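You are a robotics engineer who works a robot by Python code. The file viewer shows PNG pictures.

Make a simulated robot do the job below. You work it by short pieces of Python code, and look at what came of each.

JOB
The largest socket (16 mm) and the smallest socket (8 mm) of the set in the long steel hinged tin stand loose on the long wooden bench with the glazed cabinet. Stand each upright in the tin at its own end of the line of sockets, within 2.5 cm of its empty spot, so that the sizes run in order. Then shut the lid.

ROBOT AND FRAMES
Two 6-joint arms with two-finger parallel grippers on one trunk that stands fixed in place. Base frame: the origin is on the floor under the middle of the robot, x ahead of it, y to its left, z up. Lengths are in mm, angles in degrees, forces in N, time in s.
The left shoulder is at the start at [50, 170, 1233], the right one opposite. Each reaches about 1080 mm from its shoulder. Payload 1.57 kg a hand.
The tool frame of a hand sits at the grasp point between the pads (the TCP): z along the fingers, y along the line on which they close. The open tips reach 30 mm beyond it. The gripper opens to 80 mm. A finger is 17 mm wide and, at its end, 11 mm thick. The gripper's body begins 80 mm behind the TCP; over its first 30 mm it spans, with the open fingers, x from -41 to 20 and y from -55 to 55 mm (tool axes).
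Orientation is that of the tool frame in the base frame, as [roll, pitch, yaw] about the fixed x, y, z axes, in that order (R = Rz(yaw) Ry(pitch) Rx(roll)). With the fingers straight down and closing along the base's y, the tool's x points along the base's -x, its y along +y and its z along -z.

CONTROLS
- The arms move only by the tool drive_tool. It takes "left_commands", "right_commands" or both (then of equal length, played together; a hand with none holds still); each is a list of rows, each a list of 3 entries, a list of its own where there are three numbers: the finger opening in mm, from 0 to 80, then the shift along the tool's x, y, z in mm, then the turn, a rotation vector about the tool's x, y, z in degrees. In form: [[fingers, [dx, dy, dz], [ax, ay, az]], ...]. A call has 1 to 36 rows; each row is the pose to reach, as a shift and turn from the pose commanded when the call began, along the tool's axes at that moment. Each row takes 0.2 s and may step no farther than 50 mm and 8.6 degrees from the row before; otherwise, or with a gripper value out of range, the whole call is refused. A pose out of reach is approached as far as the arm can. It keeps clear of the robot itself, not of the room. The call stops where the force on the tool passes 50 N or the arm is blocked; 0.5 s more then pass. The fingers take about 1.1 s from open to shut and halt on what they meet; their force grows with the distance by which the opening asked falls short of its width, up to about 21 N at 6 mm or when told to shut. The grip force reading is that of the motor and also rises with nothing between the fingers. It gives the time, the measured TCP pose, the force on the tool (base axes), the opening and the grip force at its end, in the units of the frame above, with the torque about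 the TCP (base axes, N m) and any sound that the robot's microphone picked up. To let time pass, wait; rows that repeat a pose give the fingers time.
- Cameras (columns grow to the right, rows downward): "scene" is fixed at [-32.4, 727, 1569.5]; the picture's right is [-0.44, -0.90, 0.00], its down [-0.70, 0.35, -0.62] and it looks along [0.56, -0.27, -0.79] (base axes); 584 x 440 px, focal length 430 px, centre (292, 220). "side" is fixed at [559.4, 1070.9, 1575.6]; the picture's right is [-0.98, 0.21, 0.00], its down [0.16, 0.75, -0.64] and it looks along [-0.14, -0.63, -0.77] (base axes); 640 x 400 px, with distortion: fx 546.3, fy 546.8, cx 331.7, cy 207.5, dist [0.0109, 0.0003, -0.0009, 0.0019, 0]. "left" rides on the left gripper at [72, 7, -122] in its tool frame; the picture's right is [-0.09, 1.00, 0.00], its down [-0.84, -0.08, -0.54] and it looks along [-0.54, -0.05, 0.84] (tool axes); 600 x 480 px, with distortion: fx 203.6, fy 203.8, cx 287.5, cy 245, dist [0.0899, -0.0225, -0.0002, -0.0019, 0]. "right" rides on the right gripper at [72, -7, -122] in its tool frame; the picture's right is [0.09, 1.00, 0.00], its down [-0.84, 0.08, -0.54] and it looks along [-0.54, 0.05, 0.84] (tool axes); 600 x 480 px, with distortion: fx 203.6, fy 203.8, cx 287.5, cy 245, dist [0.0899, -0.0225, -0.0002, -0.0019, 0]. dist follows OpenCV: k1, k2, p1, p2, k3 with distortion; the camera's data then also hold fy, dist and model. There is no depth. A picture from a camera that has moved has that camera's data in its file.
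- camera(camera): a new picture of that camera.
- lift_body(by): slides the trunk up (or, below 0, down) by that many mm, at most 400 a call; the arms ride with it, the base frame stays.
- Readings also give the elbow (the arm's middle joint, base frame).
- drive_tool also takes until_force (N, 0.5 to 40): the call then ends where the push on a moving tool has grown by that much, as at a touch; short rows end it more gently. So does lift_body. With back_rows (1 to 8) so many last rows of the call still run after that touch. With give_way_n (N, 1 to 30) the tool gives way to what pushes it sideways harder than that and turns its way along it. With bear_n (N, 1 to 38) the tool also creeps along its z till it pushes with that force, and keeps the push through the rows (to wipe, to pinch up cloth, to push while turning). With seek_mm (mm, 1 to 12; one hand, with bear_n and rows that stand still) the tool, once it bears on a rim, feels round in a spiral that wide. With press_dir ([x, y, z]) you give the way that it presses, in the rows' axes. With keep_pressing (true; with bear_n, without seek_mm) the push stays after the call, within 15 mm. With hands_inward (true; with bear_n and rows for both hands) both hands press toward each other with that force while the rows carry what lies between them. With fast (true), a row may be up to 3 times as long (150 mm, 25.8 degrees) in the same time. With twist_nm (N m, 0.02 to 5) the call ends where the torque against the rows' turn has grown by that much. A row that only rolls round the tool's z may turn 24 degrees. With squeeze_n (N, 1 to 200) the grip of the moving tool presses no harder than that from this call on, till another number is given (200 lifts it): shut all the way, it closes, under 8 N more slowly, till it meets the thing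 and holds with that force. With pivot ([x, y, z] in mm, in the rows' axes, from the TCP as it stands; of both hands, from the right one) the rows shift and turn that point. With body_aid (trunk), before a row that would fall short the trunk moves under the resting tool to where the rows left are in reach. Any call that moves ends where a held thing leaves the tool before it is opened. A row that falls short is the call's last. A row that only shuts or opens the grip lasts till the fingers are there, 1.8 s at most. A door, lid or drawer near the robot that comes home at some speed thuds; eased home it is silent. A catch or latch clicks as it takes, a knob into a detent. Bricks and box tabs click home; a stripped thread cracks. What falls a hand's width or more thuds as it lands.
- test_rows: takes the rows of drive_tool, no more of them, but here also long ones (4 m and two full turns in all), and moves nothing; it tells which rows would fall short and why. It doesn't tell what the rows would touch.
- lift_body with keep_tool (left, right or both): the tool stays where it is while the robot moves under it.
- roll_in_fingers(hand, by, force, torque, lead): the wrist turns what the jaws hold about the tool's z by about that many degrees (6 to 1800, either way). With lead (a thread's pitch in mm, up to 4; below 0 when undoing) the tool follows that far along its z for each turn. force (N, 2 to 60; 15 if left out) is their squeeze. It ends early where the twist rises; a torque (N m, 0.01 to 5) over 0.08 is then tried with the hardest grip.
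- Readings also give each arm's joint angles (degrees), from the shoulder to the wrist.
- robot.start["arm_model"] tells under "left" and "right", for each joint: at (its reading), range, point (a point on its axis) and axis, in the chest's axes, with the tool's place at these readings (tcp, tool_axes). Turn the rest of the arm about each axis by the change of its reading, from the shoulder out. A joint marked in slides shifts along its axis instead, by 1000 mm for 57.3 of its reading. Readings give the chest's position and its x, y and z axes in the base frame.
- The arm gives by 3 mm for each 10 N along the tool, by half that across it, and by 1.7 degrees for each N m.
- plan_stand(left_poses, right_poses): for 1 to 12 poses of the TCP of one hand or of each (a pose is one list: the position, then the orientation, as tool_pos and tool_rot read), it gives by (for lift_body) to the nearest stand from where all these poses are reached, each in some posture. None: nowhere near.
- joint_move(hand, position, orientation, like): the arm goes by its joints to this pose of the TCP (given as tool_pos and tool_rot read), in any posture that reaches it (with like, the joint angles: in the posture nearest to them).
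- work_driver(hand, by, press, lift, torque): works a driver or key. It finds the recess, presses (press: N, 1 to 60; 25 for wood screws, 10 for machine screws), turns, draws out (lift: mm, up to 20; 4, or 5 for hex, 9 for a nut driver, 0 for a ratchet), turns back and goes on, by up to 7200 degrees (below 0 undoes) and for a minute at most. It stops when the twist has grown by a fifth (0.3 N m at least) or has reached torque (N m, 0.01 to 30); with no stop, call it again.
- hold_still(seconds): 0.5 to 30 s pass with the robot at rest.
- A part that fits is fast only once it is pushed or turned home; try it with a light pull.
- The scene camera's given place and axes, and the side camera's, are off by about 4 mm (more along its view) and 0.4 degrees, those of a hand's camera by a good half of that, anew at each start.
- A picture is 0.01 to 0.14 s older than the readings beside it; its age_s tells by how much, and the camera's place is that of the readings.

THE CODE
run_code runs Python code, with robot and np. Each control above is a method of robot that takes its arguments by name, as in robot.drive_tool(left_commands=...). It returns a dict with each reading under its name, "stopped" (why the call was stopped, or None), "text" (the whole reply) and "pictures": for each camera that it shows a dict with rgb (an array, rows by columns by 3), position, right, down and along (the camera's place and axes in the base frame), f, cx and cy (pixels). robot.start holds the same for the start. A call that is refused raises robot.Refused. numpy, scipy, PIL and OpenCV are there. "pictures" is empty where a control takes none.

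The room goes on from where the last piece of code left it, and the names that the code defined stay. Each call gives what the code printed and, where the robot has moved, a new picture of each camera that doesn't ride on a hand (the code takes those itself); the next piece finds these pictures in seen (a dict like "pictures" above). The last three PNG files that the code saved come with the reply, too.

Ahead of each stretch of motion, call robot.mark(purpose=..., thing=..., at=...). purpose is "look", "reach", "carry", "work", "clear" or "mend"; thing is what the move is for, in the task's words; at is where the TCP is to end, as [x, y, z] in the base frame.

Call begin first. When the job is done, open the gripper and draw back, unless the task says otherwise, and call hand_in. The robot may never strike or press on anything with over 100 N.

Request:
begin()

```text
The code runs in /workdir/runs/start0.
t: 0.0
left_tool_pos: [792.9, 169.7, 1013.2]
left_tool_rot: [-179.9, 0.0, -179.9]
left_ft_force: [-0.8, 0.2, -0.1]
left_wrist_torque: [0.02, -0.02, 0.02]
left_gripper_width: 80.0
left_grip_force: 0.0
left_joint angles: [0.0, 0.0, 9.1, 10.5, 0.0, -90.0, 0.0]
left_elbow: [695.1, 168.1, 1233.8]
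right_tool_pos: [672.1, 35.3, 1012.7]
right_tool_rot: [-180.0, 0.0, -180.0]
right_ft_force: [-0.4, -0.5, 0.6]
right_wrist_torque: [0.0, 0.02, 0.02]
right_gripper_width: 80.2
right_grip_force: 0.1
right_joint angles: [-18.2, 0.0, 8.0, 6.5, 0.0, -90.0, 18.1]
right_elbow: [573.7, 2.5, 1231.5]
trunk travel left (down, up): [-738.0, 232.0]
chest position: [1.1, 0.7, 1233.4]
chest axes: [[1.0, 0.0, -0.0008], [0.0, 1.0, -0.0003], [0.0008, 0.0003, 1.0]]
at 0 s; pictures: scene, side
```

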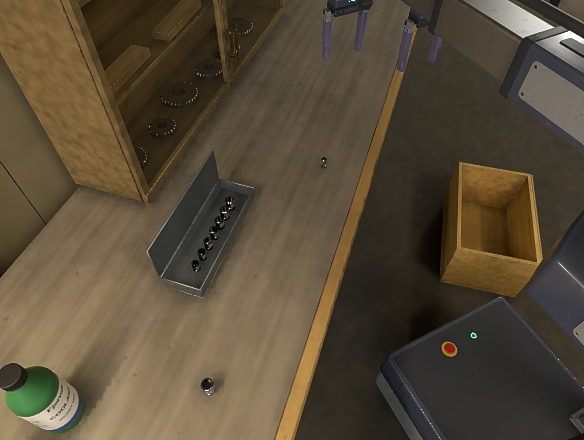

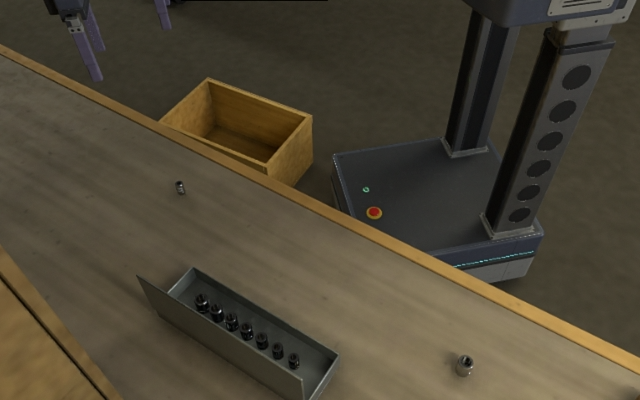

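```python
import pprint
s=robot.start
for k,v in s.items():
    if k!='pictures': print(k, v)
for k,v in s['pictures'].items():
    print(k,{a:b for a,b in v.items() if a!='rgb'})
from PIL import Image
P={}
for c in ['scene','side','left','right']:
    r=robot.camera(camera=c)
    P[c]=r['pictures'][c]
    print(c,{a:b for a,b in P[c].items() if a!='rgb'})
Image.fromarray(P['scene']['rgb']).resize((584*2,440*2),Image.LANCZOS).save('scene.png')
Image.fromarray(P['side']['rgb']).resize((1280,800),Image.LANCZOS).save('side.png')
Image.fromarray(np.hstack([P['left']['rgb'],P['right']['rgb']])).save('hands.png')
```

```text
stopped None
text t: 0.0
left_tool_pos: [792.9, 169.7, 1013.2]
left_tool_rot: [-179.9, 0.0, -179.9]
left_ft_force: [-0.8, 0.2, -0.1]
left_wrist_torque: [0.02, -0.02, 0.02]
left_gripper_width: 80.0
left_grip_force: 0.0
left_joint angles: [0.0, 0.0, 9.1, 10.5, 0.0, -90.0, 0.0]
left_elbow: [695.1, 168.1, 1233.8]
right_tool_pos: [672.1, 35.3, 1012.7]
right_tool_rot: [-180.0, 0.0, -180.0]
right_ft_force: [-0.4, -0.5, 0.6]
right_wrist_torque: [0.0, 0.02, 0.02]
right_gripper_width: 80.2
right_grip_force: 0.1
right_joint angles: [-18.2, 0.0, 8.0, 6.5, 0.0, -90.0, 18.1]
right_elbow: [573.7, 2.5, 1231.5]
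trunk travel left (down, up): [-738.0, 232.0]
chest position: [1.1, 0.7, 1233.4]
chest axes: [[1.0, 0.0, -0.0008], [0.0, 1.0, -0.0003], [0.0008, 0.0003, 1.0]]
t 0.0
left_tool_pos [792.9, 169.7, 1013.2]
left_tool_rot [-179.9, 0.0, -179.9]
left_ft_force [-0.8, 0.2, -0.1]
left_wrist_torque [0.02, -0.02, 0.02]
left_gripper_width 80.0
left_grip_force 0.0
left_joint angles [0.0, 0.0, 9.1, 10.5, 0.0, -90.0, 0.0]
left_elbow [695.1, 168.1, 1233.8]
right_tool_pos [672.1, 35.3, 1012.7]
right_tool_rot [-180.0, 0.0, -180.0]
right_ft_force [-0.4, -0.5, 0.6]
right_wrist_torque [0.0, 0.02, 0.02]
right_gripper_width 80.2
right_grip_force 0.1
right_joint angles [-18.2, 0.0, 8.0, 6.5, 0.0, -90.0, 18.1]
right_elbow [573.7, 2.5, 1231.5]
trunk travel left (down, up) [-738.0, 232.0]
chest position [1.1, 0.7, 1233.4]
chest axes [[1.0, 0.0, -0.0008], [0.0, 1.0, -0.0003], [0.0008, 0.0003, 1.0]]
arm_model {'left': {'at': [0.0, 0.0, 9.1, 10.53, 0.0, -90.0, 0.0], 'range': [[-107.0, 107.0], [0.0, 0.0], [0.0, 14.0], [0.0, 14.0], [-164.0, 164.0], [-115.0, 115.0], [-172.0, 172.0]], 'point': [[49.1, 169.7, -109.2], [49.0, 169.6, 0.8], [487.8, 169.6, 1.1], [691.6, 169.6, 1.3], [691.6, 169.6, 1.3], [791.6, 169.6, 1.3], [791.6, 169.7, -63.7]], 'axis': [[-0.0008, -0.0003, 1.0], [0.0, 0.0, 0.0], [1.0, 0.0, 0.0008], [1.0, 0.0, 0.0008], [-1.0, 0.0, -0.0008], [0.0, -1.0, -0.0003], [-0.0007, -0.0003, 1.0]], 'slides': [False, False, True, True, False, False, False], 'tcp': [791.8, 169.7, -218.7], 'tool_axes': [[-1.0, 0.0, -0.0007], [0.0, 1.0, 0.0003], [0.0007, 0.0003, -1.0]]}, 'right': {'at': [-18.16, 0.0, 7.98, 6.51, 0.03, -89.97, 18.15], 'range': [[-107.0, 107.0], [0.0, 0.0], [0.0, 14.0], [0.0, 14.0], [-164.0, 164.0], [-115.0, 115.0], [-172.0, 172.0]], 'point': [[49.1, -170.3, -109.3], [49.0, -170.4, 0.7], [447.5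, -39.7, 1.0], [574.5, 2.0, 1.1], [574.5, 2.0, 1.1], [669.5, 33.1, 1.2], [669.6, 33.2, -63.8]], 'axis': [[0.0008, 0.0003, -1.0], [0.0, 0.0, 0.0], [0.9502, 0.3116, 0.0008], [0.9502, 0.3116, 0.0008], [0.9502, 0.3116, 0.0008], [0.3116, -0.9502, -0.0006], [0.0011, 0.001, -1.0]], 'slides': [False, False, True, True, False, False, False], 'tcp': [669.7, 33.3, -218.8], 'tool_axes': [[-1.0, -0.0002, -0.0011], [-0.0002, 1.0, 0.001], [0.0011, 0.001, -1.0]]}}
scene {'position': array([ -32.4,  727. , 1569.5]), 'right': array([-0.4436, -0.8962,  0.    ]), 'down': array([-0.7036,  0.3483, -0.6193]), 'along': array([ 0.5551, -0.2748, -0.7851]), 'f': 430.2, 'cx': 292.0, 'cy': 220.0, 'age_s': 0.046}
right {'position': array([ 598.6,   26.1, 1132.9]), 'right': array([-0.0927,  0.9957,  0.    ]), 'down': array([0.8373, 0.0779, 0.5413]), 'along': array([ 0.539 ,  0.0502, -0.8408]), 'f': 203.6, 'cx': 287.5, 'cy': 245.0, 'fy': 203.8, 'dist': array([ 0.0899, -0.0225, -0.0002, -0.0019,  0.    ]), 'model': 'radial', 'age_s': 0.044}
left {'position': array([ 719.7,  176.6, 1133.8]), 'right': array([9.360e-02, 9.957e-01, 9.000e-04]), 'down': array([ 0.8371, -0.0792,  0.5414]), 'along': array([ 0.5391, -0.0499, -0.8408]), 'f': 203.6, 'cx': 287.5, 'cy': 245.0, 'fy': 203.8, 'dist': array([ 0.0899, -0.0225, -0.0002, -0.0019,  0.    ]), 'model': 'radial', 'age_s': 0.033}
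side {'position': array([ 559.4, 1070.9, 1575.6]), 'right': array([-0.9771,  0.2129,  0.    ]), 'down': array([ 0.1634,  0.75  , -0.6409]), 'along': array([-0.1365, -0.6262, -0.7676]), 'f': 546.3, 'cx': 331.7, 'cy': 207.5, 'fy': 546.8, 'dist': array([ 0.0109,  0.0003, -0.0009,  0.0019,  0.    ]), 'model': 'radial', 'age_s': 0.022}
scene {'position': array([ -32.4,  727. , 1569.5]), 'right': array([-0.4436, -0.8962,  0.    ]), 'down': array([-0.7036,  0.3483, -0.6193]), 'along': array([ 0.5551, -0.2748, -0.7851]), 'f': 430.2, 'cx': 292.0, 'cy': 220.0, 'age_s': 0.046}
side {'position': array([ 559.4, 1070.9, 1575.6]), 'right': array([-0.9771,  0.2129,  0.    ]), 'down': array([ 0.1634,  0.75  , -0.6409]), 'along': array([-0.1365, -0.6262, -0.7676]), 'f': 546.3, 'cx': 331.7, 'cy': 207.5, 'fy': 546.8, 'dist': array([ 0.0109,  0.0003, -0.0009,  0.0019,  0.    ]), 'model': 'radial', 'age_s': 0.022}
left {'position': array([ 719.7,  176.6, 1133.8]), 'right': array([9.360e-02, 9.957e-01, 9.000e-04]), 'down': array([ 0.8371, -0.0792,  0.5414]), 'along': array([ 0.5391, -0.0499, -0.8408]), 'f': 203.6, 'cx': 287.5, 'cy': 245.0, 'fy': 203.8, 'dist': array([ 0.0899, -0.0225, -0.0002, -0.0019,  0.    ]), 'model': 'radial', 'age_s': 0.033}
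right {'position': array([ 598.6,   26.1, 1132.9]), 'right': array([-0.0927,  0.9957,  0.    ]), 'down': array([0.8373, 0.0779, 0.5413]), 'along': array([ 0.539 ,  0.0502, -0.8408]), 'f': 203.6, 'cx': 287.5, 'cy': 245.0, 'fy': 203.8, 'dist': array([ 0.0899, -0.0225, -0.0002, -0.0019,  0.    ]), 'model': 'radial', 'age_s': 0.044}
at 0 s; pictures: scene.png, side.png, hands.png
```

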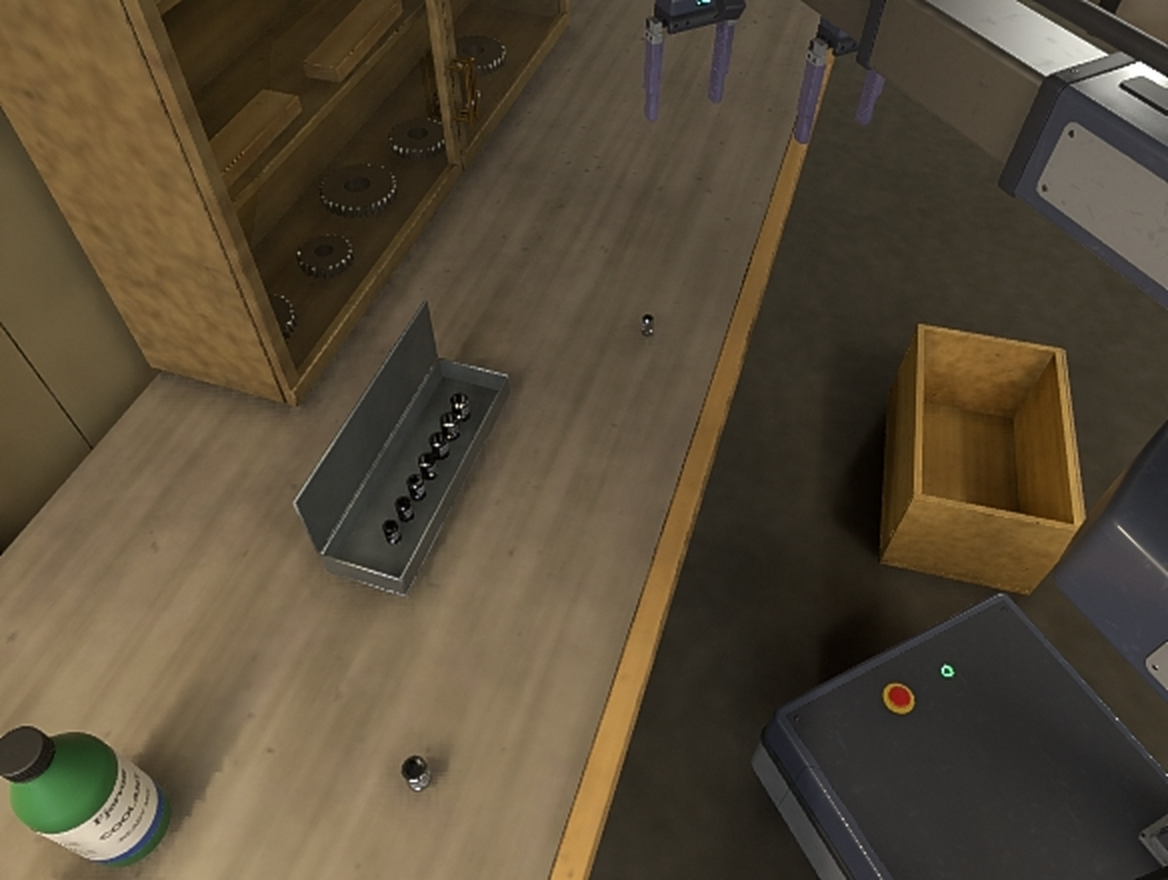

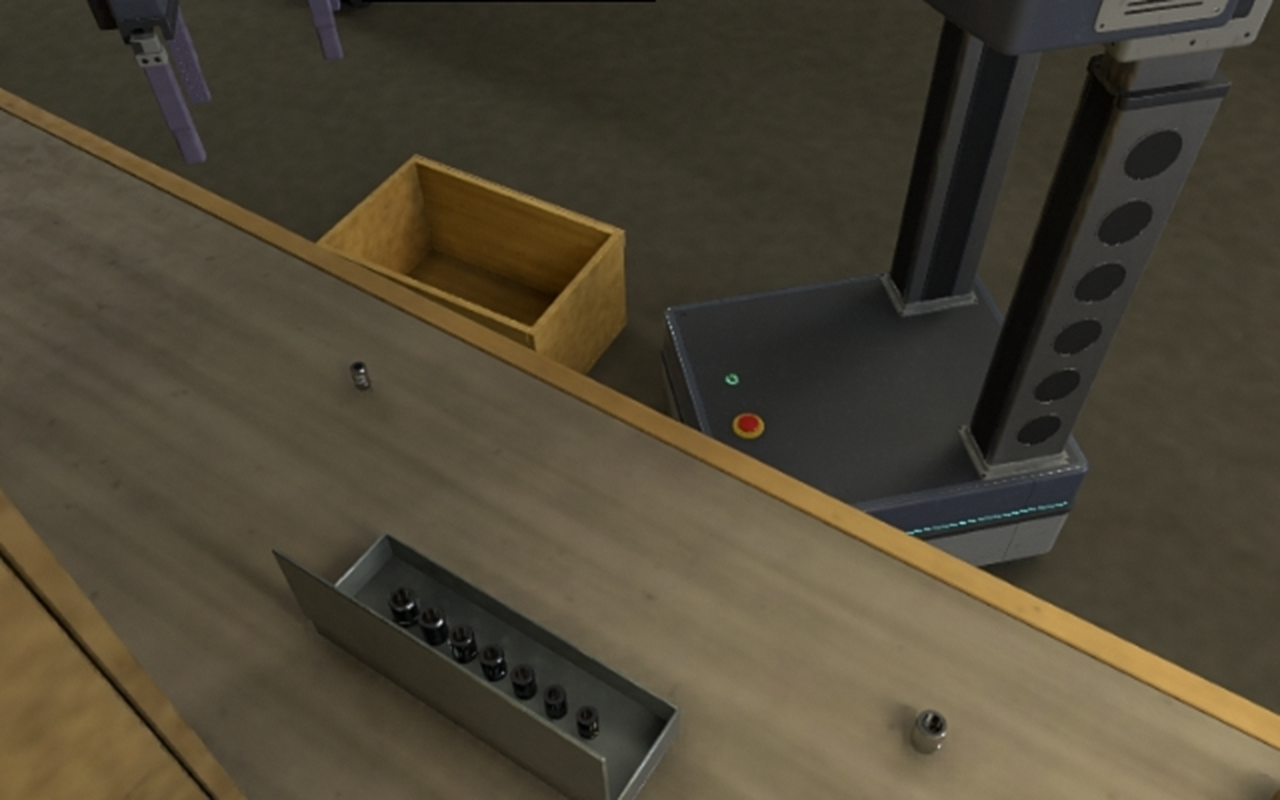

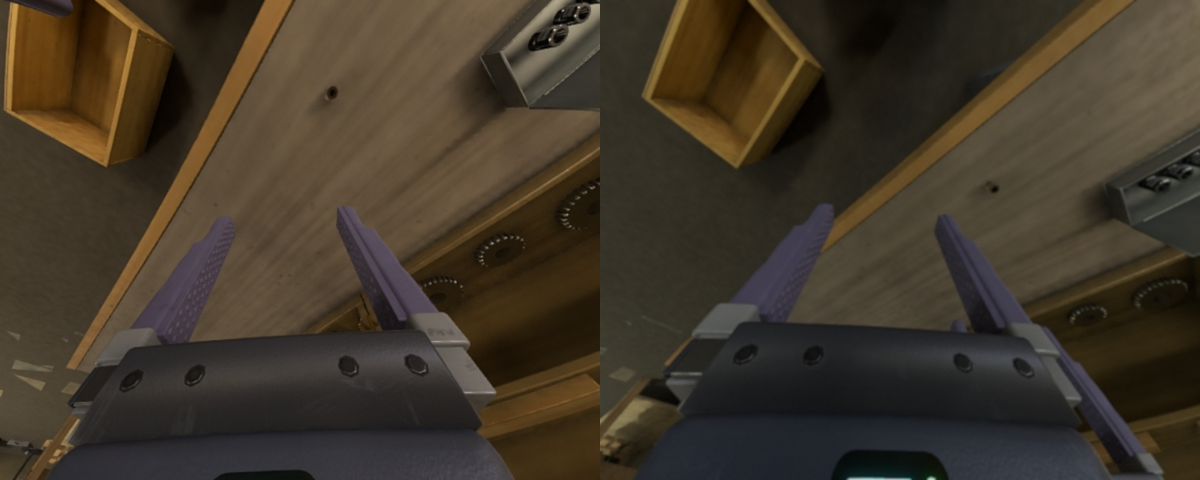

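```python
import cv2
from scipy.spatial.transform import Rotation as Rot
from PIL import ImageDraw
def Kd(p):
    K=np.array([[p['f'],0,p['cx']],[0,p.get('fy',p['f']),p['cy']],[0,0,1.]])
    d=np.array(p.get('dist',np.zeros(5)),float)
    return K,d
def Rc(p): return np.array([p['right'],p['down'],p['along']],float)
def ray(p,u,v):
    K,d=Kd(p)
    n=cv2.undistortPoints(np.array([[[u,v]]],float),K,d)[0,0]
    r=Rc(p).T@np.array([n[0],n[1],1.]); return np.array(p['position'],float),r/np.linalg.norm(r)
def proj(p,X):
    K,d=Kd(p)
    X=np.atleast_2d(np.array(X,float))
    c=(X-p['position'])@Rc(p).T
    return cv2.projectPoints(c,np.zeros(3),np.zeros(3),K,d)[0].reshape(-1,2)
def onz(p,u,v,z):
    o,r=ray(p,u,v); return o+r*(z-o[2])/r[2]
def tri(obs):
    A=np.zeros((3,3));b=np.zeros(3);rs=[]
    for p,u,v in obs:
        o,r=ray(p,u,v);M=np.eye(3)-np.outer(r,r);A+=M;b+=M@o;rs.append((o,M))
    X=np.linalg.solve(A,b)
    return X,[round(float(np.linalg.norm(M@(X-o))),1) for o,M in rs]
def crop(p,u0,v0,u1,v1,s,name=None,grid=10,gain=1.0,pts=None,lines=None):
    a=np.clip(p['rgb'].astype(float)*gain,0,255).astype(np.uint8)
    im=Image.fromarray(a).crop((u0,v0,u1,v1)).resize(((u1-u0)*s,(v1-v0)*s),Image.BICUBIC)
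    d=ImageDraw.Draw(im)
    f=lambda u,v:((u-u0+.5)*s,(v-v0+.5)*s)
    if grid:
        for u in range((u0//grid+1)*grid,u1,grid):
            x=f(u,0)[0]; d.line([x,0,x,6],fill='yellow'); d.text((x-8,7),str(u),fill='yellow')
        for v in range((v0//grid+1)*grid,v1,grid):
            y=f(0,v)[1]; d.line([0,y,6,y],fill='yellow'); d.text((8,y-5),str(v),fill='yellow')
    if pts is not None:
        for u,v in pts:
            x,y=f(u,v); d.ellipse([x-2,y-2,x+2,y+2],outline='red')
    if lines is not None:
        for L in lines:
            d.line([f(*q) for q in L],fill='red')
    if name: im.save(name)
    return im
P0=dict(P)
crop(P0['scene'],135,140,270,310,7,'a.png',gain=1.5)
crop(P0['side'],125,255,350,400,6,'b.png',gain=1.6)
crop(P0['left'],460,0,600,125,7,'c.png',gain=1.6)
```

```text
at 0 s; pictures: a.png, b.png, c.png
```

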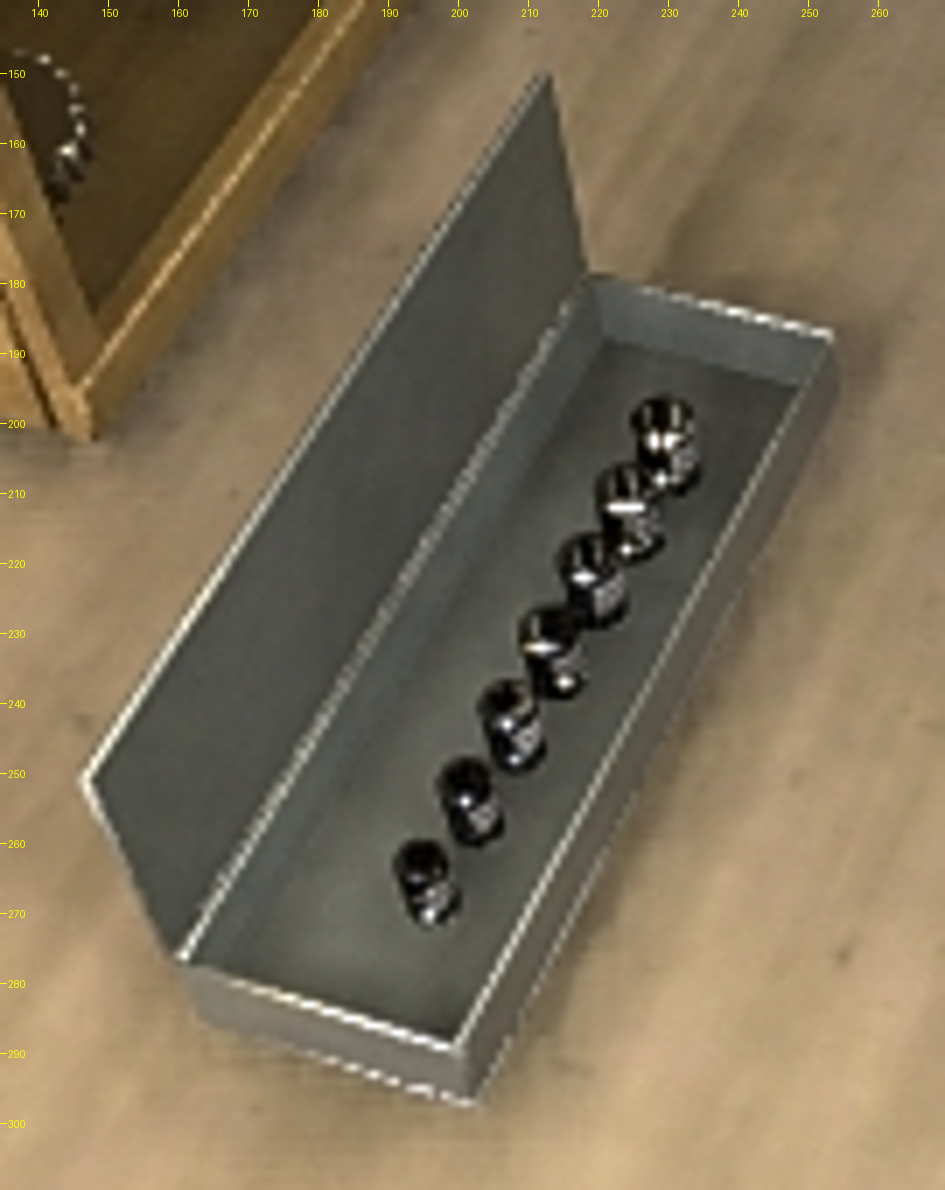

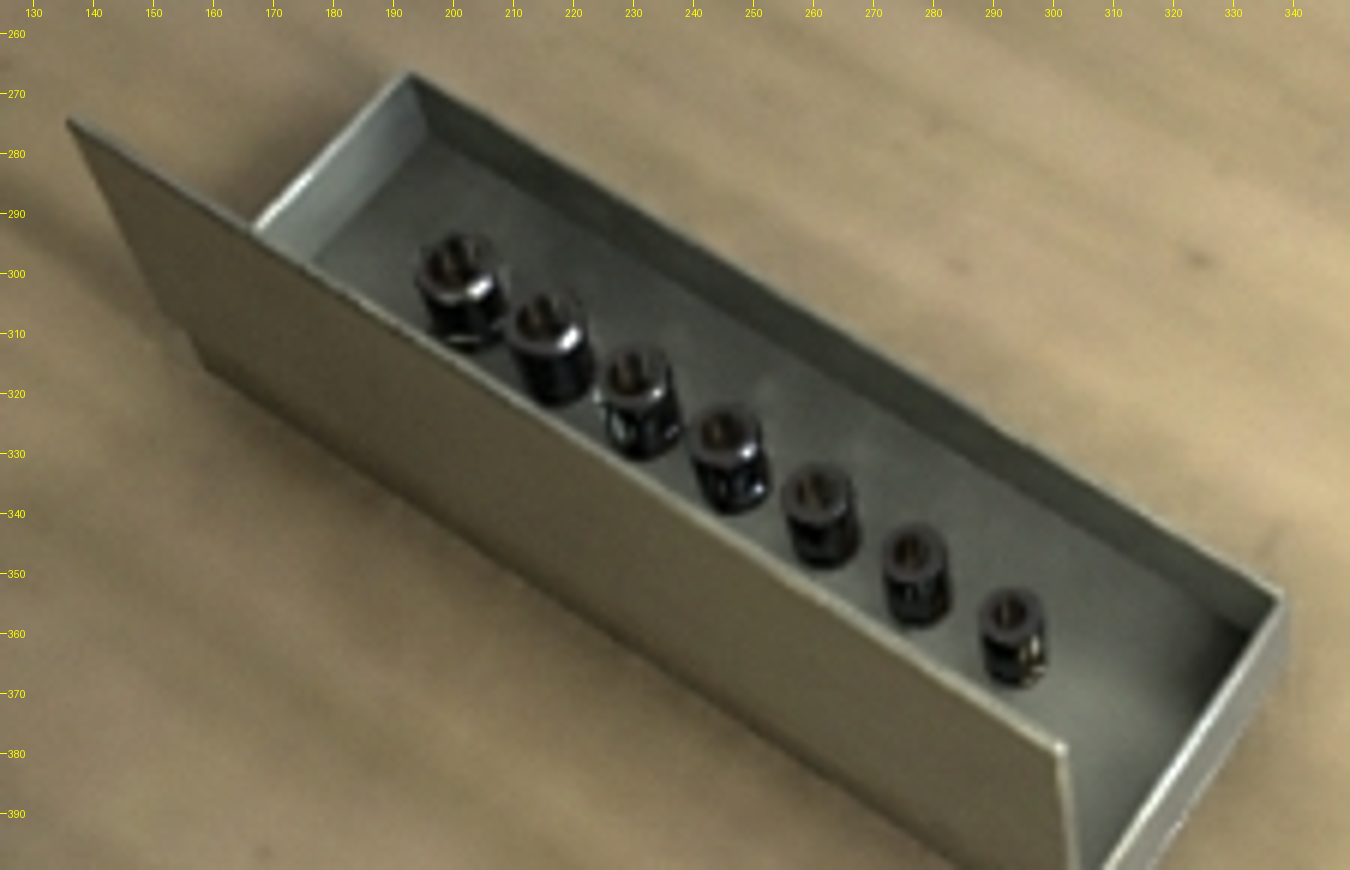

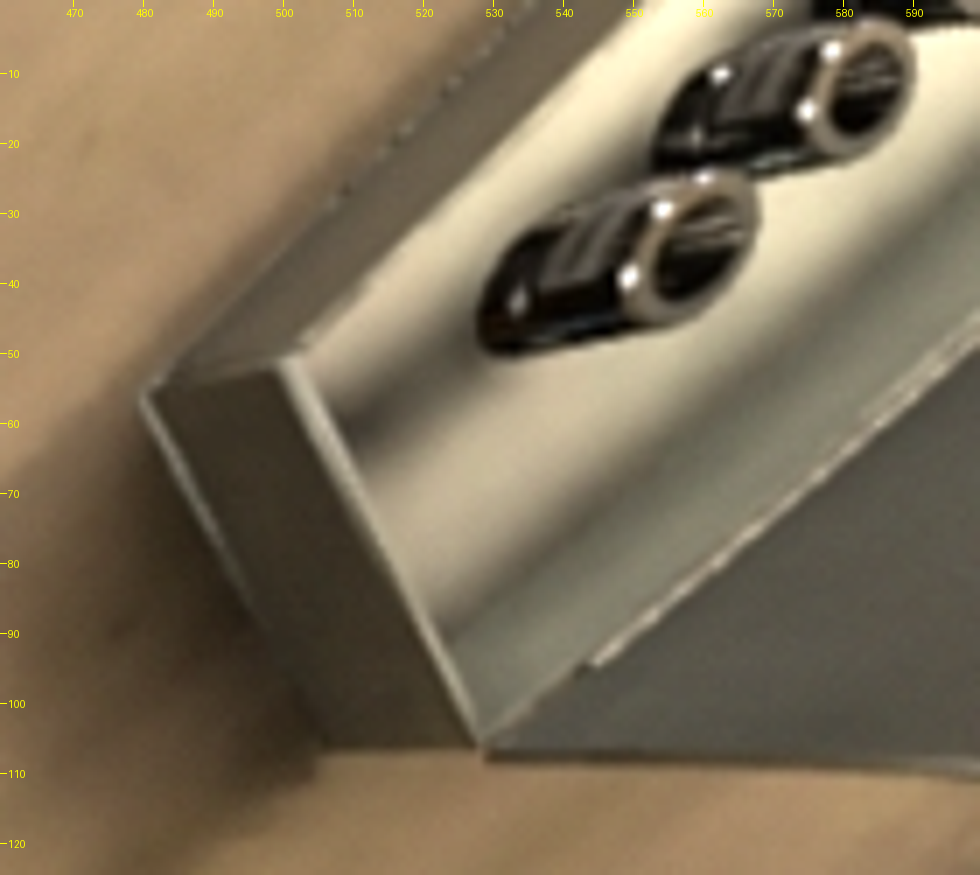

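```python
def sheet(ims,name):
    W=sum(i.width for i in ims);H=max(i.height for i in ims)
    o=Image.new('RGB',(W,H));x=0
    for i in ims:o.paste(i,(x,0));x+=i.width
    o.save(name)
sheet([crop(P0['scene'],309,147,339,177,12,gain=1.5,grid=5),crop(P0['side'],165,172,195,202,12,gain=1.5,grid=5),crop(P0['left'],315,79,345,109,12,gain=1.5,grid=5),crop(P0['right'],377,172,407,202,12,gain=1.5,grid=5)],'a.png')
sheet([crop(P0['scene'],193,371,223,401,14,gain=1.5,grid=5),crop(P0['side'],450,350,480,380,14,gain=1.5,grid=5)],'b.png')
crop(P0['right'],490,130,600,260,7,'c.png',gain=1.8)
sc,sd,lf,rt=P0['scene'],P0['side'],P0['left'],P0['right']
for n,o in dict(
 frontBig=[(sc,253.5,187.3),(sd,192.7,266.3),(lf,500.5,50.5)],
 frontSmall=[(sc,199.7,289.5),(sd,338.3,353.7)],
 lidBig=[(sc,212.5,149.7),(sd,136,274.5)],
 lidSmall=[(sc,146.5,251),(sd,301.3,379)],
 hingeBig=[(sc,218.5,178.5),(sd,158.7,316),(lf,528.5,106)],
 s15=[(sc,229,199.7),(sd,200.5,298.7),(lf,558.5,35)],
 s14=[(sc,223.7,209.3),(sd,215.3,308),(lf,582.3,12.3)],
 s13=[(sc,218.3,219.3),(sd,230,317.3)],
 s12=[(sc,212.7,229.5),(sd,245.3,327)],
 s11=[(sc,207,240),(sd,260.7,336.7)],
 s10=[(sc,200.8,251.3),(sd,276.7,346.5)],
 s9=[(sc,194.5,262.7),(sd,293,357)],
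 ).items():
    print(n,tri(o), tri(o[:2])[0] if len(o)>2 else '')
```

```text
frontBig (array([689.99899748, 474.79937295, 741.52560712]), [6.0, 1.9, 4.7]) [686.93178643 481.18615315 751.52266218]
frontSmall (array([466.41083391, 700.74512307, 749.27795778]), [2.3, 2.3]) 
lidBig (array([758.16938084, 551.25887045, 852.41039431]), [1.9, 1.9]) 
lidSmall (array([535.49077769, 771.61060863, 851.37973776]), [2.0, 2.0]) 
hingeBig (array([759.51224882, 551.4264287 , 733.93413999]), [9.6, 8.4, 3.8]) [754.21503565 557.25844346 745.52106348]
s15 (array([680.06081747, 546.54128418, 740.40431226]), [6.2, 2.7, 4.5]) [676.97068501 552.06605936 750.64657309]
s14 (array([656.52460853, 570.00605816, 739.87806952]), [6.1, 2.6, 4.4]) [653.57396656 575.25456253 750.17835168]
s13 (array([630.7534222 , 597.88790897, 749.07895086]), [2.0, 2.0]) 
s12 (array([607.70118187, 620.78000919, 748.4079156 ]), [1.8, 1.8]) 
s11 (array([584.95629522, 643.24743328, 747.61255937]), [1.7, 1.7]) 
s10 (array([561.54376134, 666.28129591, 747.18724872]), [2.2, 2.2]) 
s9 (array([538.69522176, 689.22265485, 746.32379458]), [2.1, 2.1])
at 0 s; pictures: a.png, b.png, c.png
```

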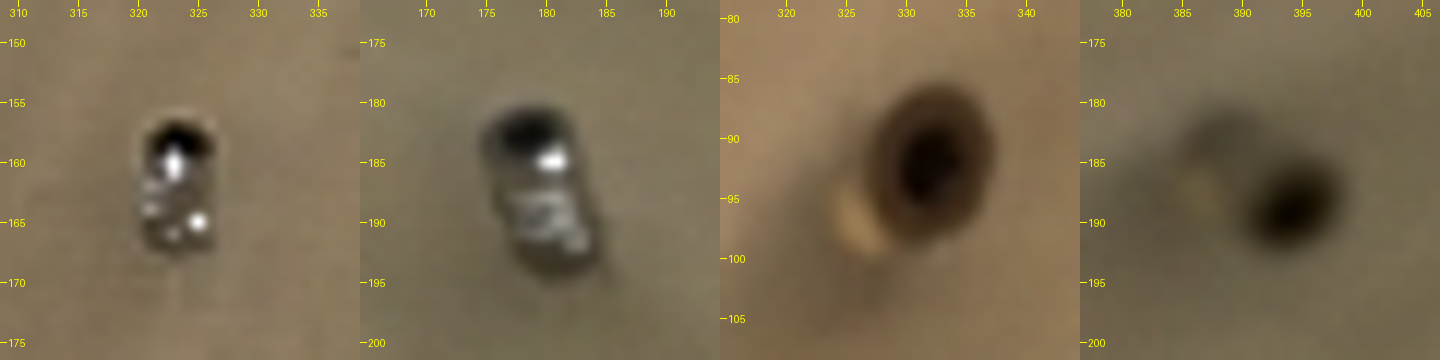

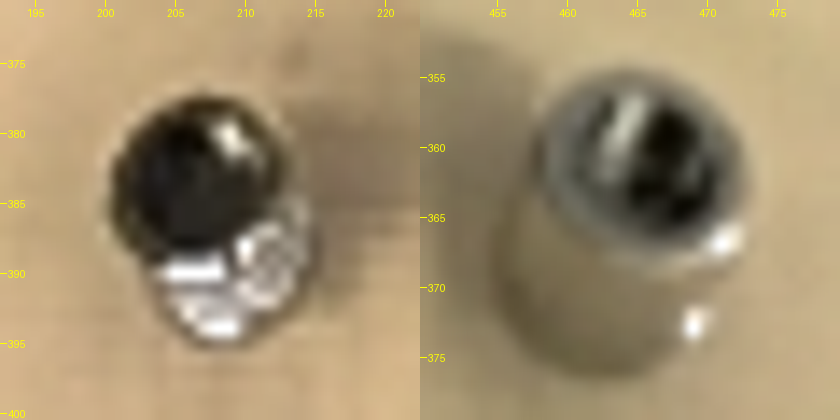

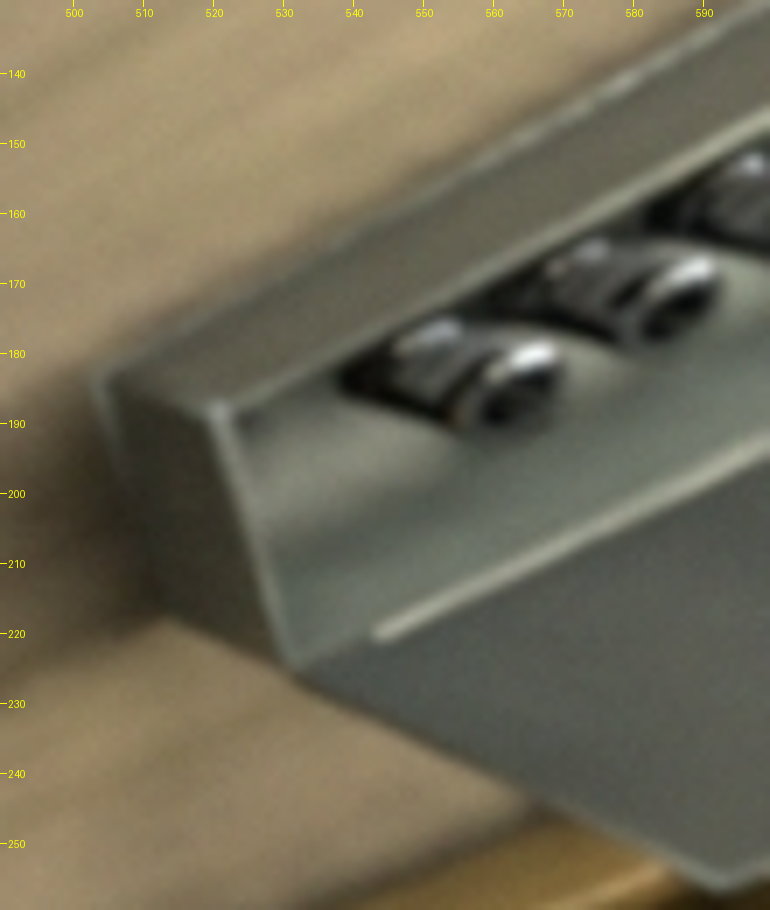

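```python
from scipy.optimize import least_squares
print('small',tri([(sc,323.3,158.8),(sd,178.5,183),(lf,332.2,92),(rt,394.2,188.5)]),tri([(sc,323.3,158.8),(sd,178.5,183)]),tri([(lf,332.2,92),(rt,394.2,188.5)]))
print('big',tri([(sc,206.6,383.8),(sd,465.5,361.3)]))
# model: tin centre cx,cy, yaw (direction from big to small end), L,W, zt (table), H rim, lid len, lid angle, sockets pitch, offset, heights
names=['cx','cy','th','L','W','zt','H','LL','la','pit','s0','sv','h15','dh','ax','ay','ah','bx','by','bh']
x0=dict(cx=610,cy=620,th=135,L=315,W=100,zt=715,H=33,LL=100,la=90,pit=32.5,s0=0,sv=0,h15=32,dh=.7,ax=680,ay=270,ah=26,bx=250,by=770,bh=30)
def model(m):
    th=np.radians(m['th']);u=np.array([np.cos(th),np.sin(th),0]);v=np.array([np.sin(th),-np.cos(th),0]);z=np.array([0,0,1.])
    c=np.array([m['cx'],m['cy'],m['zt']]);o={}
    for e,su in (('Big',-1),('Small',1)):
        for f,sv in (('front',-1),('hinge',1)):
            b=c+su*u*m['L']/2+sv*v*m['W']/2
            o[f+e+'0']=b;o[f+e]=b+z*m['H']
        a=np.radians(m['la'])
        o['lid'+e]=o['hinge'+e]+m['LL']*(-v*np.cos(a)+z*np.sin(a))
    for k in range(8,17):
        o['s%d'%k]=c+u*(m['s0']+(12-k)*m['pit'])+v*m['sv']+z*(m['h15']-(15-k)*m['dh'])
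    o['A']=np.array([m['ax'],m['ay'],m['zt']+m['ah']]);o['A0']=np.array([m['ax'],m['ay'],m['zt']])
    o['B']=np.array([m['bx'],m['by'],m['zt']+m['bh']]);o['B0']=np.array([m['bx'],m['by'],m['zt']])
    return o
OBS=[]
def add(cam,p,d,w=0.5):
    for n,(u,v) in d.items(): OBS.append((cam,p,n,u,v,w))
add('scene',sc,dict(frontBig=(253.5,187.3),frontSmall=(199.9,289.7),lidBig=(212.5,149.7),lidSmall=(146.3,251),hingeBig=(218.5,178.3),hingeSmall=(160,276.8),frontSmall0=(202.3,297.5),hingeSmall0=(163,285.3),
 s15=(229,199.7),s14=(223.7,209.3),s13=(218.3,219.3),s12=(212.7,229.5),s11=(207,240),s10=(200.8,251.3),s9=(194.5,262.7),A=(323.3,158.8),A0=(323.4,165.3),B=(206.6,383.8),B0=(208.8,388.8)))
add('side',sd,dict(frontBig=(192.7,266),frontSmall=(338.6,353.5),lidBig=(135.7,274.5),lidSmall=(301.3,379),s15=(200.5,298.7),s14=(215.3,308),s13=(230,317.3),s12=(245.3,327),s11=(260.7,336.7),s10=(276.7,346.5),s9=(293,357),A=(178.3,183.2),A0=(180.8,191.8),B=(465.5,361.3),B0=(462.3,370)))
add('left',lf,dict(frontBig=(500,50.5),frontBig0=(479.5,56.5),hingeBig=(528.5,106.3),hingeBig0=(505.5,106.5),s15=(558.3,35),s14=(582.3,12.3),A=(332.2,92)),0.7)
add('right',rt,dict(frontBig=(520.3,188.3),frontBig0=(503,183.7),hingeBig=(531,225),lidBig=(592,256.5),s15=(562,185.3),s14=(585,172.5),A=(394.2,188.5)),0.7)
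cams=['scene','side','left','right']
def adj(p,d):
    q=dict(p);R=Rc(p)
    q['position']=p['position']+R.T@d[:3]
    R2=Rot.from_rotvec(np.radians(d[3:])).as_matrix()@R
    q['right'],q['down'],q['along']=R2
    return q
def res(x):
    m=dict(zip(names,x));o=model(m);D=x[len(names):].reshape(4,6);r=[]
    for cam,p,n,u,v,w in OBS:
        r+=list((proj(adj(p,D[cams.index(cam)]),o[n])[0]-[u,v])/w)
    for i in range(4):
        k=1 if i<2 else .6
        r+=list(D[i]/(k*np.array([3,3,5,.3,.3,.3])))
    return np.array(r)
def fit():
    global M,O,D
    S=least_squares(res,np.r_[[x0[n] for n in names],np.zeros(24)])
    sd_=np.sqrt(np.diag(np.linalg.inv(S.jac.T@S.jac)))
    M=dict(zip(names,S.x));O=model(M);D=S.x[len(names):].reshape(4,6)
    print('cost',S.cost,len(S.fun));print({n:(round(M[n],1),round(s,1)) for n,s in zip(names,sd_)});print(D.round(2))
    for (cam,p,n,u,v,w),e in zip(OBS,S.fun.reshape(-1,2)):
        if np.abs(e).max()>2: print(cam,n,(e*w).round(1))
np.set_printoptions(suppress=True,precision=2,legacy='1.25')
fit()
for k,v in O.items(): print(k,v)
```

```text
small (array([709.3196838 , 250.81612935, 730.41751858]), [10.7, 2.3, 4.8, 4.9]) (array([705.00418574, 265.22279513, 746.09573105]), [1.6, 1.6]) (array([706.32039857, 247.45669844, 728.7729176 ]), [1.3, 1.3])
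big (array([270.82480317, 754.43121441, 746.98619374]), [1.6, 1.6])
cost 17.258434173064522 120
{'cx': (611.8, 1.8), 'cy': (616.6, 2.3), 'th': (134.9, 0.2), 'L': (318.0, 1.3), 'W': (98.5, 0.8), 'zt': (702.6, 3.3), 'H': (36.6, 0.9), 'LL': (102.8, 1.0), 'la': (91.6, 0.5), 'pit': (33.0, 0.2), 's0': (-1.4, 0.4), 'sv': (-5.6, 0.5), 'h15': (34.3, 1.0), 'dh': (0.4, 0.3), 'ax': (707.4, 1.9), 'ay': (247.5, 1.8), 'ah': (27.5, 1.4), 'bx': (268.2, 2.1), 'by': (750.2, 2.6), 'bh': (33.6, 1.9)}
[[ 3.03 -0.53 -2.76  0.18 -0.45 -0.19]
 [ 0.51  0.81  0.91 -0.01 -0.04 -0.22]
 [ 0.    0.17  2.13  0.05 -0.06  0.1 ]
 [ 0.8   0.41 -0.68  0.   -0.05 -0.12]]
frontBig0 [689.23 469.29 702.64]
frontBig [689.23 469.29 739.28]
hingeBig0 [758.98 538.87 702.64]
hingeBig [758.98 538.87 739.28]
lidBig [761.03 540.92 842.06]
frontSmall0 [464.62 694.41 702.64]
frontSmall [464.62 694.41 739.28]
hingeSmall0 [534.37 763.99 702.64]
hingeSmall [534.37 763.99 739.28]
lidSmall [536.42 766.04 842.06]
s8 [515.54 705.19 733.94]
s9 [538.86 681.81 734.36]
s10 [562.19 658.43 734.79]
s11 [585.51 635.05 735.21]
s12 [608.84 611.68 735.63]
s13 [632.16 588.3  736.06]
s14 [655.48 564.92 736.48]
s15 [678.81 541.54 736.9 ]
s16 [702.13 518.17 737.33]
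A [707.38 247.47 730.15]
A0 [707.38 247.47 702.64]
B [268.22 750.18 736.23]
B0 [268.22 750.18 702.64]
at 0 s; pictures: none, as the robot has not moved
```

```python
sca=adj(sc,D[0]);sda=adj(sd,D[1])
U=np.array([np.cos(np.radians(M['th'])),np.sin(np.radians(M['th'])),0]);V=np.array([U[1],-U[0],0]);Z=np.array([0,0,1.])
C=np.array([M['cx'],M['cy'],0])
def uv(X): return np.array([(X-C)@U,(X-C)@V,X[2]])
for n,(u,v) in dict(cab=(147,203),cab2=(283,12),edge1=(276,438),edge2=(398,72),edgeo=(294,438),edgeo2=(404,72),bottle=(58,408)).items():
    X=onz(sca,u,v,M['zt']);print(n,X,uv(X))
print('right hand',uv(np.array([672,35,0.])),'A',uv(O['A']),'B',uv(O['B']))
for dz in (20,40,60,100,200,270,-40,-80):
    print(dz,robot.test_rows(left_commands=[[80,[0,0,dz],[0,0,0]]])['text'])
print(robot.plan_stand(left_poses=[[707,247,745,180,0,135]])['text'])
```

```text
cab [794.66 732.02 702.64] [-47.48 210.94 702.64]
cab2 [1564.17  -44.02  702.64] [-1140.35   207.57   702.64]
edge1 [130.73 670.28 702.64] [ 377.75 -302.67  702.64]
edge2 [ 996.3  -217.39  702.64] [-861.99 -316.88  702.64]
edgeo [115.86 640.73 702.64] [ 367.33 -334.06  702.64]
edgeo2 [ 986.89 -236.35  702.64] [-868.77 -336.94  702.64]
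bottle [ 364.81 1019.49  702.64] [459.64 109.69 702.64]
right hand [-454.27 -368.19    0.  ] A [-328.85 -193.08  730.15] B [ 337.2  -148.91  736.23]
20 left hand would fall short: row 1 (row 1: the arm can't take that pose from this posture; short by 20.0 mm and 0.0 degrees; no clear posture reaches the last pose from here; with body_aid the robot looks for a place from which the rows are in reach)
40 left hand would fall short: row 1 (row 1: the arm can't take that pose from this posture; short by 39.0 mm and 0.0 degrees; no clear posture reaches the last pose from here; with body_aid the robot looks for a place from which the rows are in reach)
60 left hand would fall short: row 1 (row 1: the arm can't take that pose from this posture; short by 60.0 mm and 0.0 degrees; no clear posture reaches the last pose from here; with body_aid the robot looks for a place from which the rows are in reach)
100 left hand would fall short: row 1 (row 1: the arm can't take that pose from this posture; short by 99.0 mm and 0.0 degrees; the last pose is in reach with the trunk moved by -100.0 mm; with body_aid the robot looks for a place from which the rows are in reach)
200 left hand would fall short: row 1 (row 1: the arm can't take that pose from this posture; short by 199.0 mm and 0.0 degrees; the last pose is in reach with the trunk moved by -200.0 mm; with body_aid the robot looks for a place from which the rows are in reach)
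270 left hand would fall short: row 1 (row 1: the arm can't take that pose from this posture; short by 269.0 mm and 0.0 degrees; no clear posture reaches the last pose from here; with body_aid the robot looks for a place from which the rows are in reach)
-40 left hand would fall short: row 1 (row 1: the arm can't take that pose from this posture; short by 41.0 mm and 0.0 degrees; no clear posture reaches the last pose from here; with body_aid the robot looks for a place from which the rows are in reach)
-80 left hand would fall short: row 1 (row 1: the arm can't take that pose from this posture; short by 81.0 mm and 0.0 degrees; no clear posture reaches the last pose from here; with body_aid the robot looks for a place from which the rows are in reach)
by: None
at 0 s; pictures: scene, side
```

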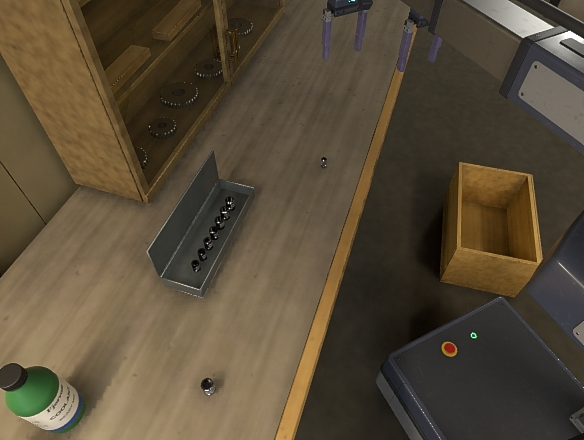

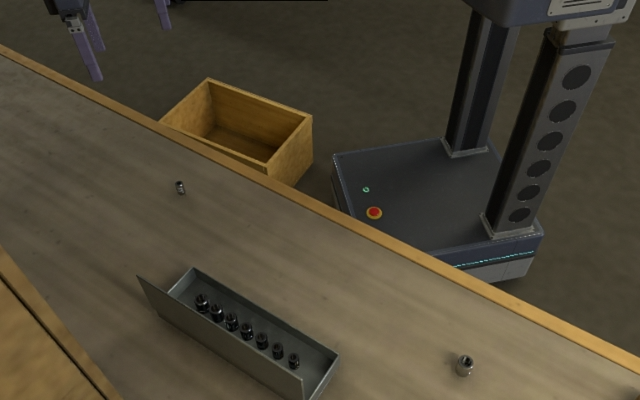

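```python
crop(sd,0,0,200,150,6,'a.png',gain=1.6)
crop(sc,300,0,460,110,7,'b.png',gain=1.6)
sheet([crop(lf,150,0,400,260,3,gain=1.6,grid=20),crop(rt,180,60,430,320,3,gain=1.8,grid=20)],'c.png')
```

```text
at 0 s; pictures: a.png, b.png, c.png
```

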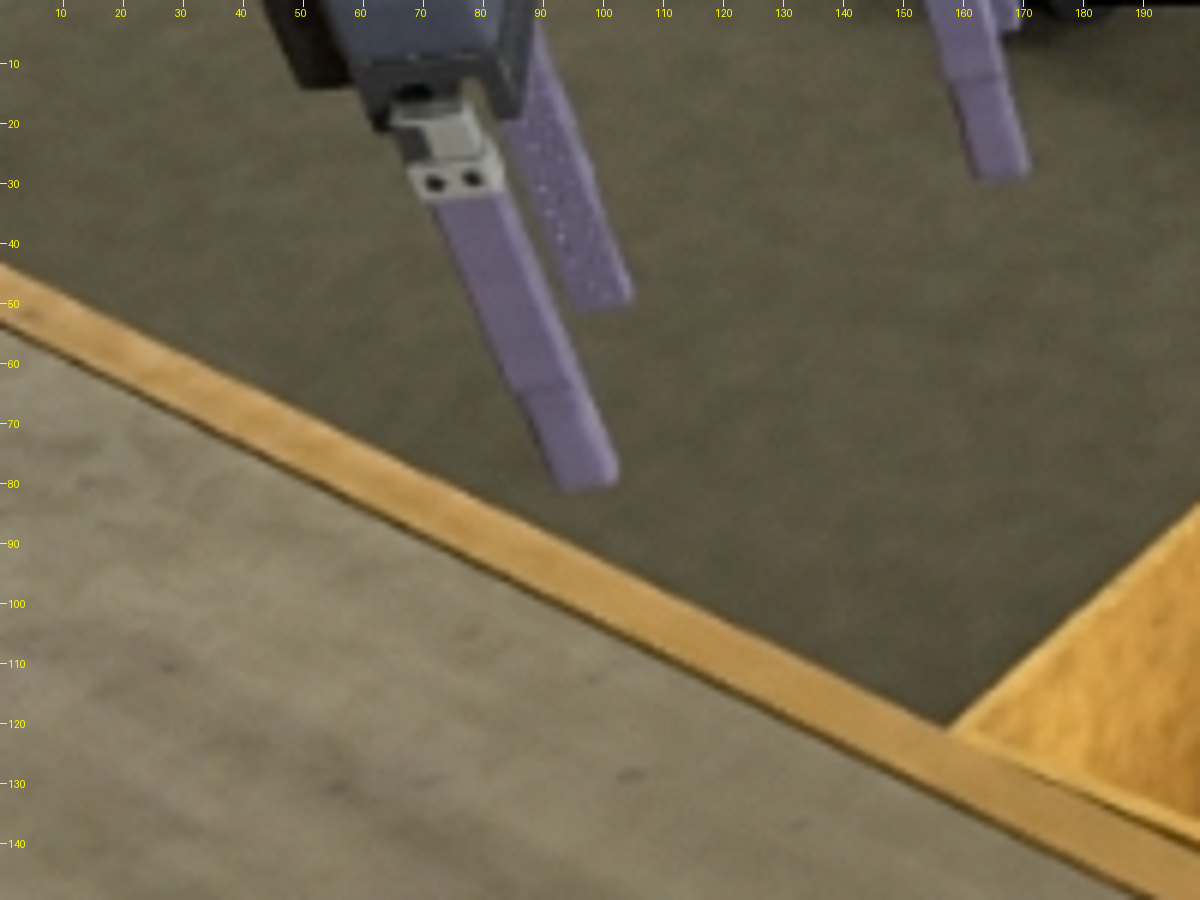

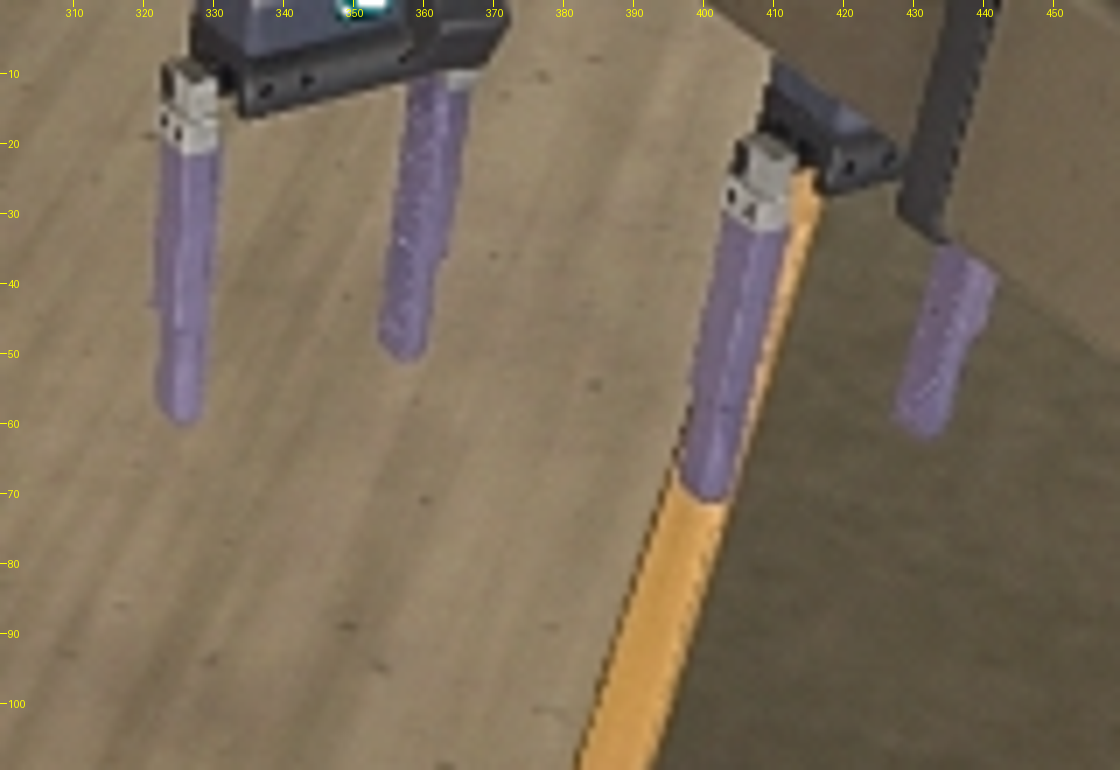

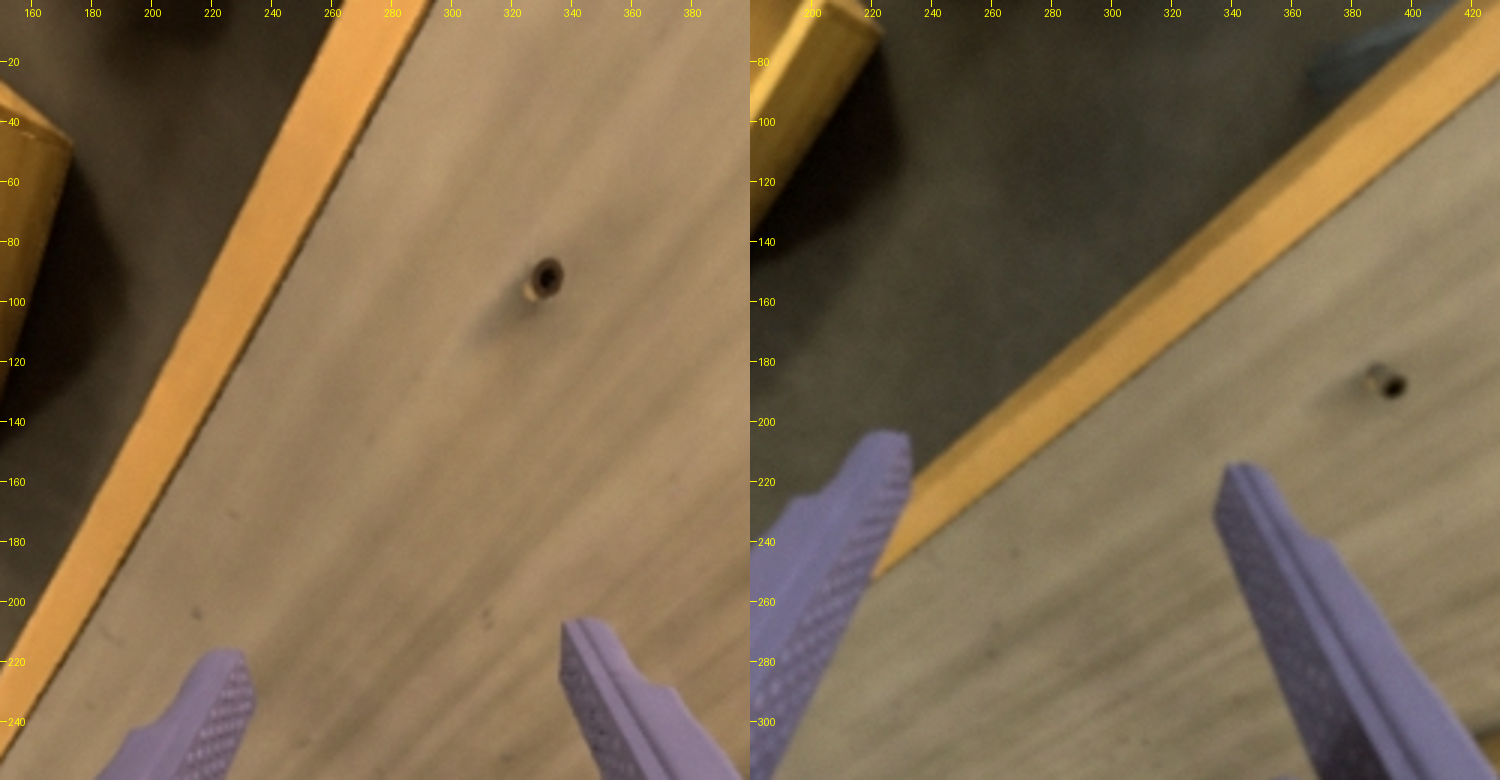

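```python
def show(r):
    global last
    last=r
    print({k:r[k] for k in r if k in('stopped','t','left_tool_pos','left_tool_rot','left_ft_force','left_gripper_width','left_grip_force','left_joint angles','right_tool_pos','right_ft_force') or 'sound' in k})
    extra=[l for l in r['text'].split('\n') if not l.startswith(('t:','left_','right_','chest','trunk'))]
    if extra: print(extra)
def cam(c): return robot.camera(camera=c)['pictures'][c]
robot.mark(purpose='reach',thing='smallest socket (8 mm)',at=[707,247,743])
show(robot.lift_body(by=-208))
l1=cam('left');r1=cam('right')
Image.fromarray(np.hstack([l1['rgb'],r1['rgb']])).save('hands.png')
a=proj(l1,O['A'])[0];b=proj(r1,O['A'])[0];print(a,b,l1['position'])
a=a.astype(int);b=b.astype(int)
sheet([crop(l1,a[0]-50,a[1]-30,a[0]+30,a[1]+50,9,gain=1.6),crop(r1,b[0]-50,b[1]-40,b[0]+30,b[1]+40,9,gain=1.8)],'a.png')
```

```text
{'stopped': None, 't': 2.9, 'left_tool_pos': [792.5, 169.0, 805.5], 'left_tool_rot': [-179.9, -0.1, -179.9], 'left_ft_force': [0.8, -0.3, 0.3], 'left_gripper_width': 80.0, 'left_grip_force': 0.1, 'left_joint angles': [0.0, 0.0, 9.1, 10.5, 0.0, -90.1, 0.0], 'right_tool_pos': [671.4, 33.6, 804.6], 'right_ft_force': [-0.3, 0.5, 0.2]}
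[382.82  75.84] [481.19 247.48] [719.5 177.5 925.6]
at 3 s; pictures: scene, side, hands.png, a.png
```

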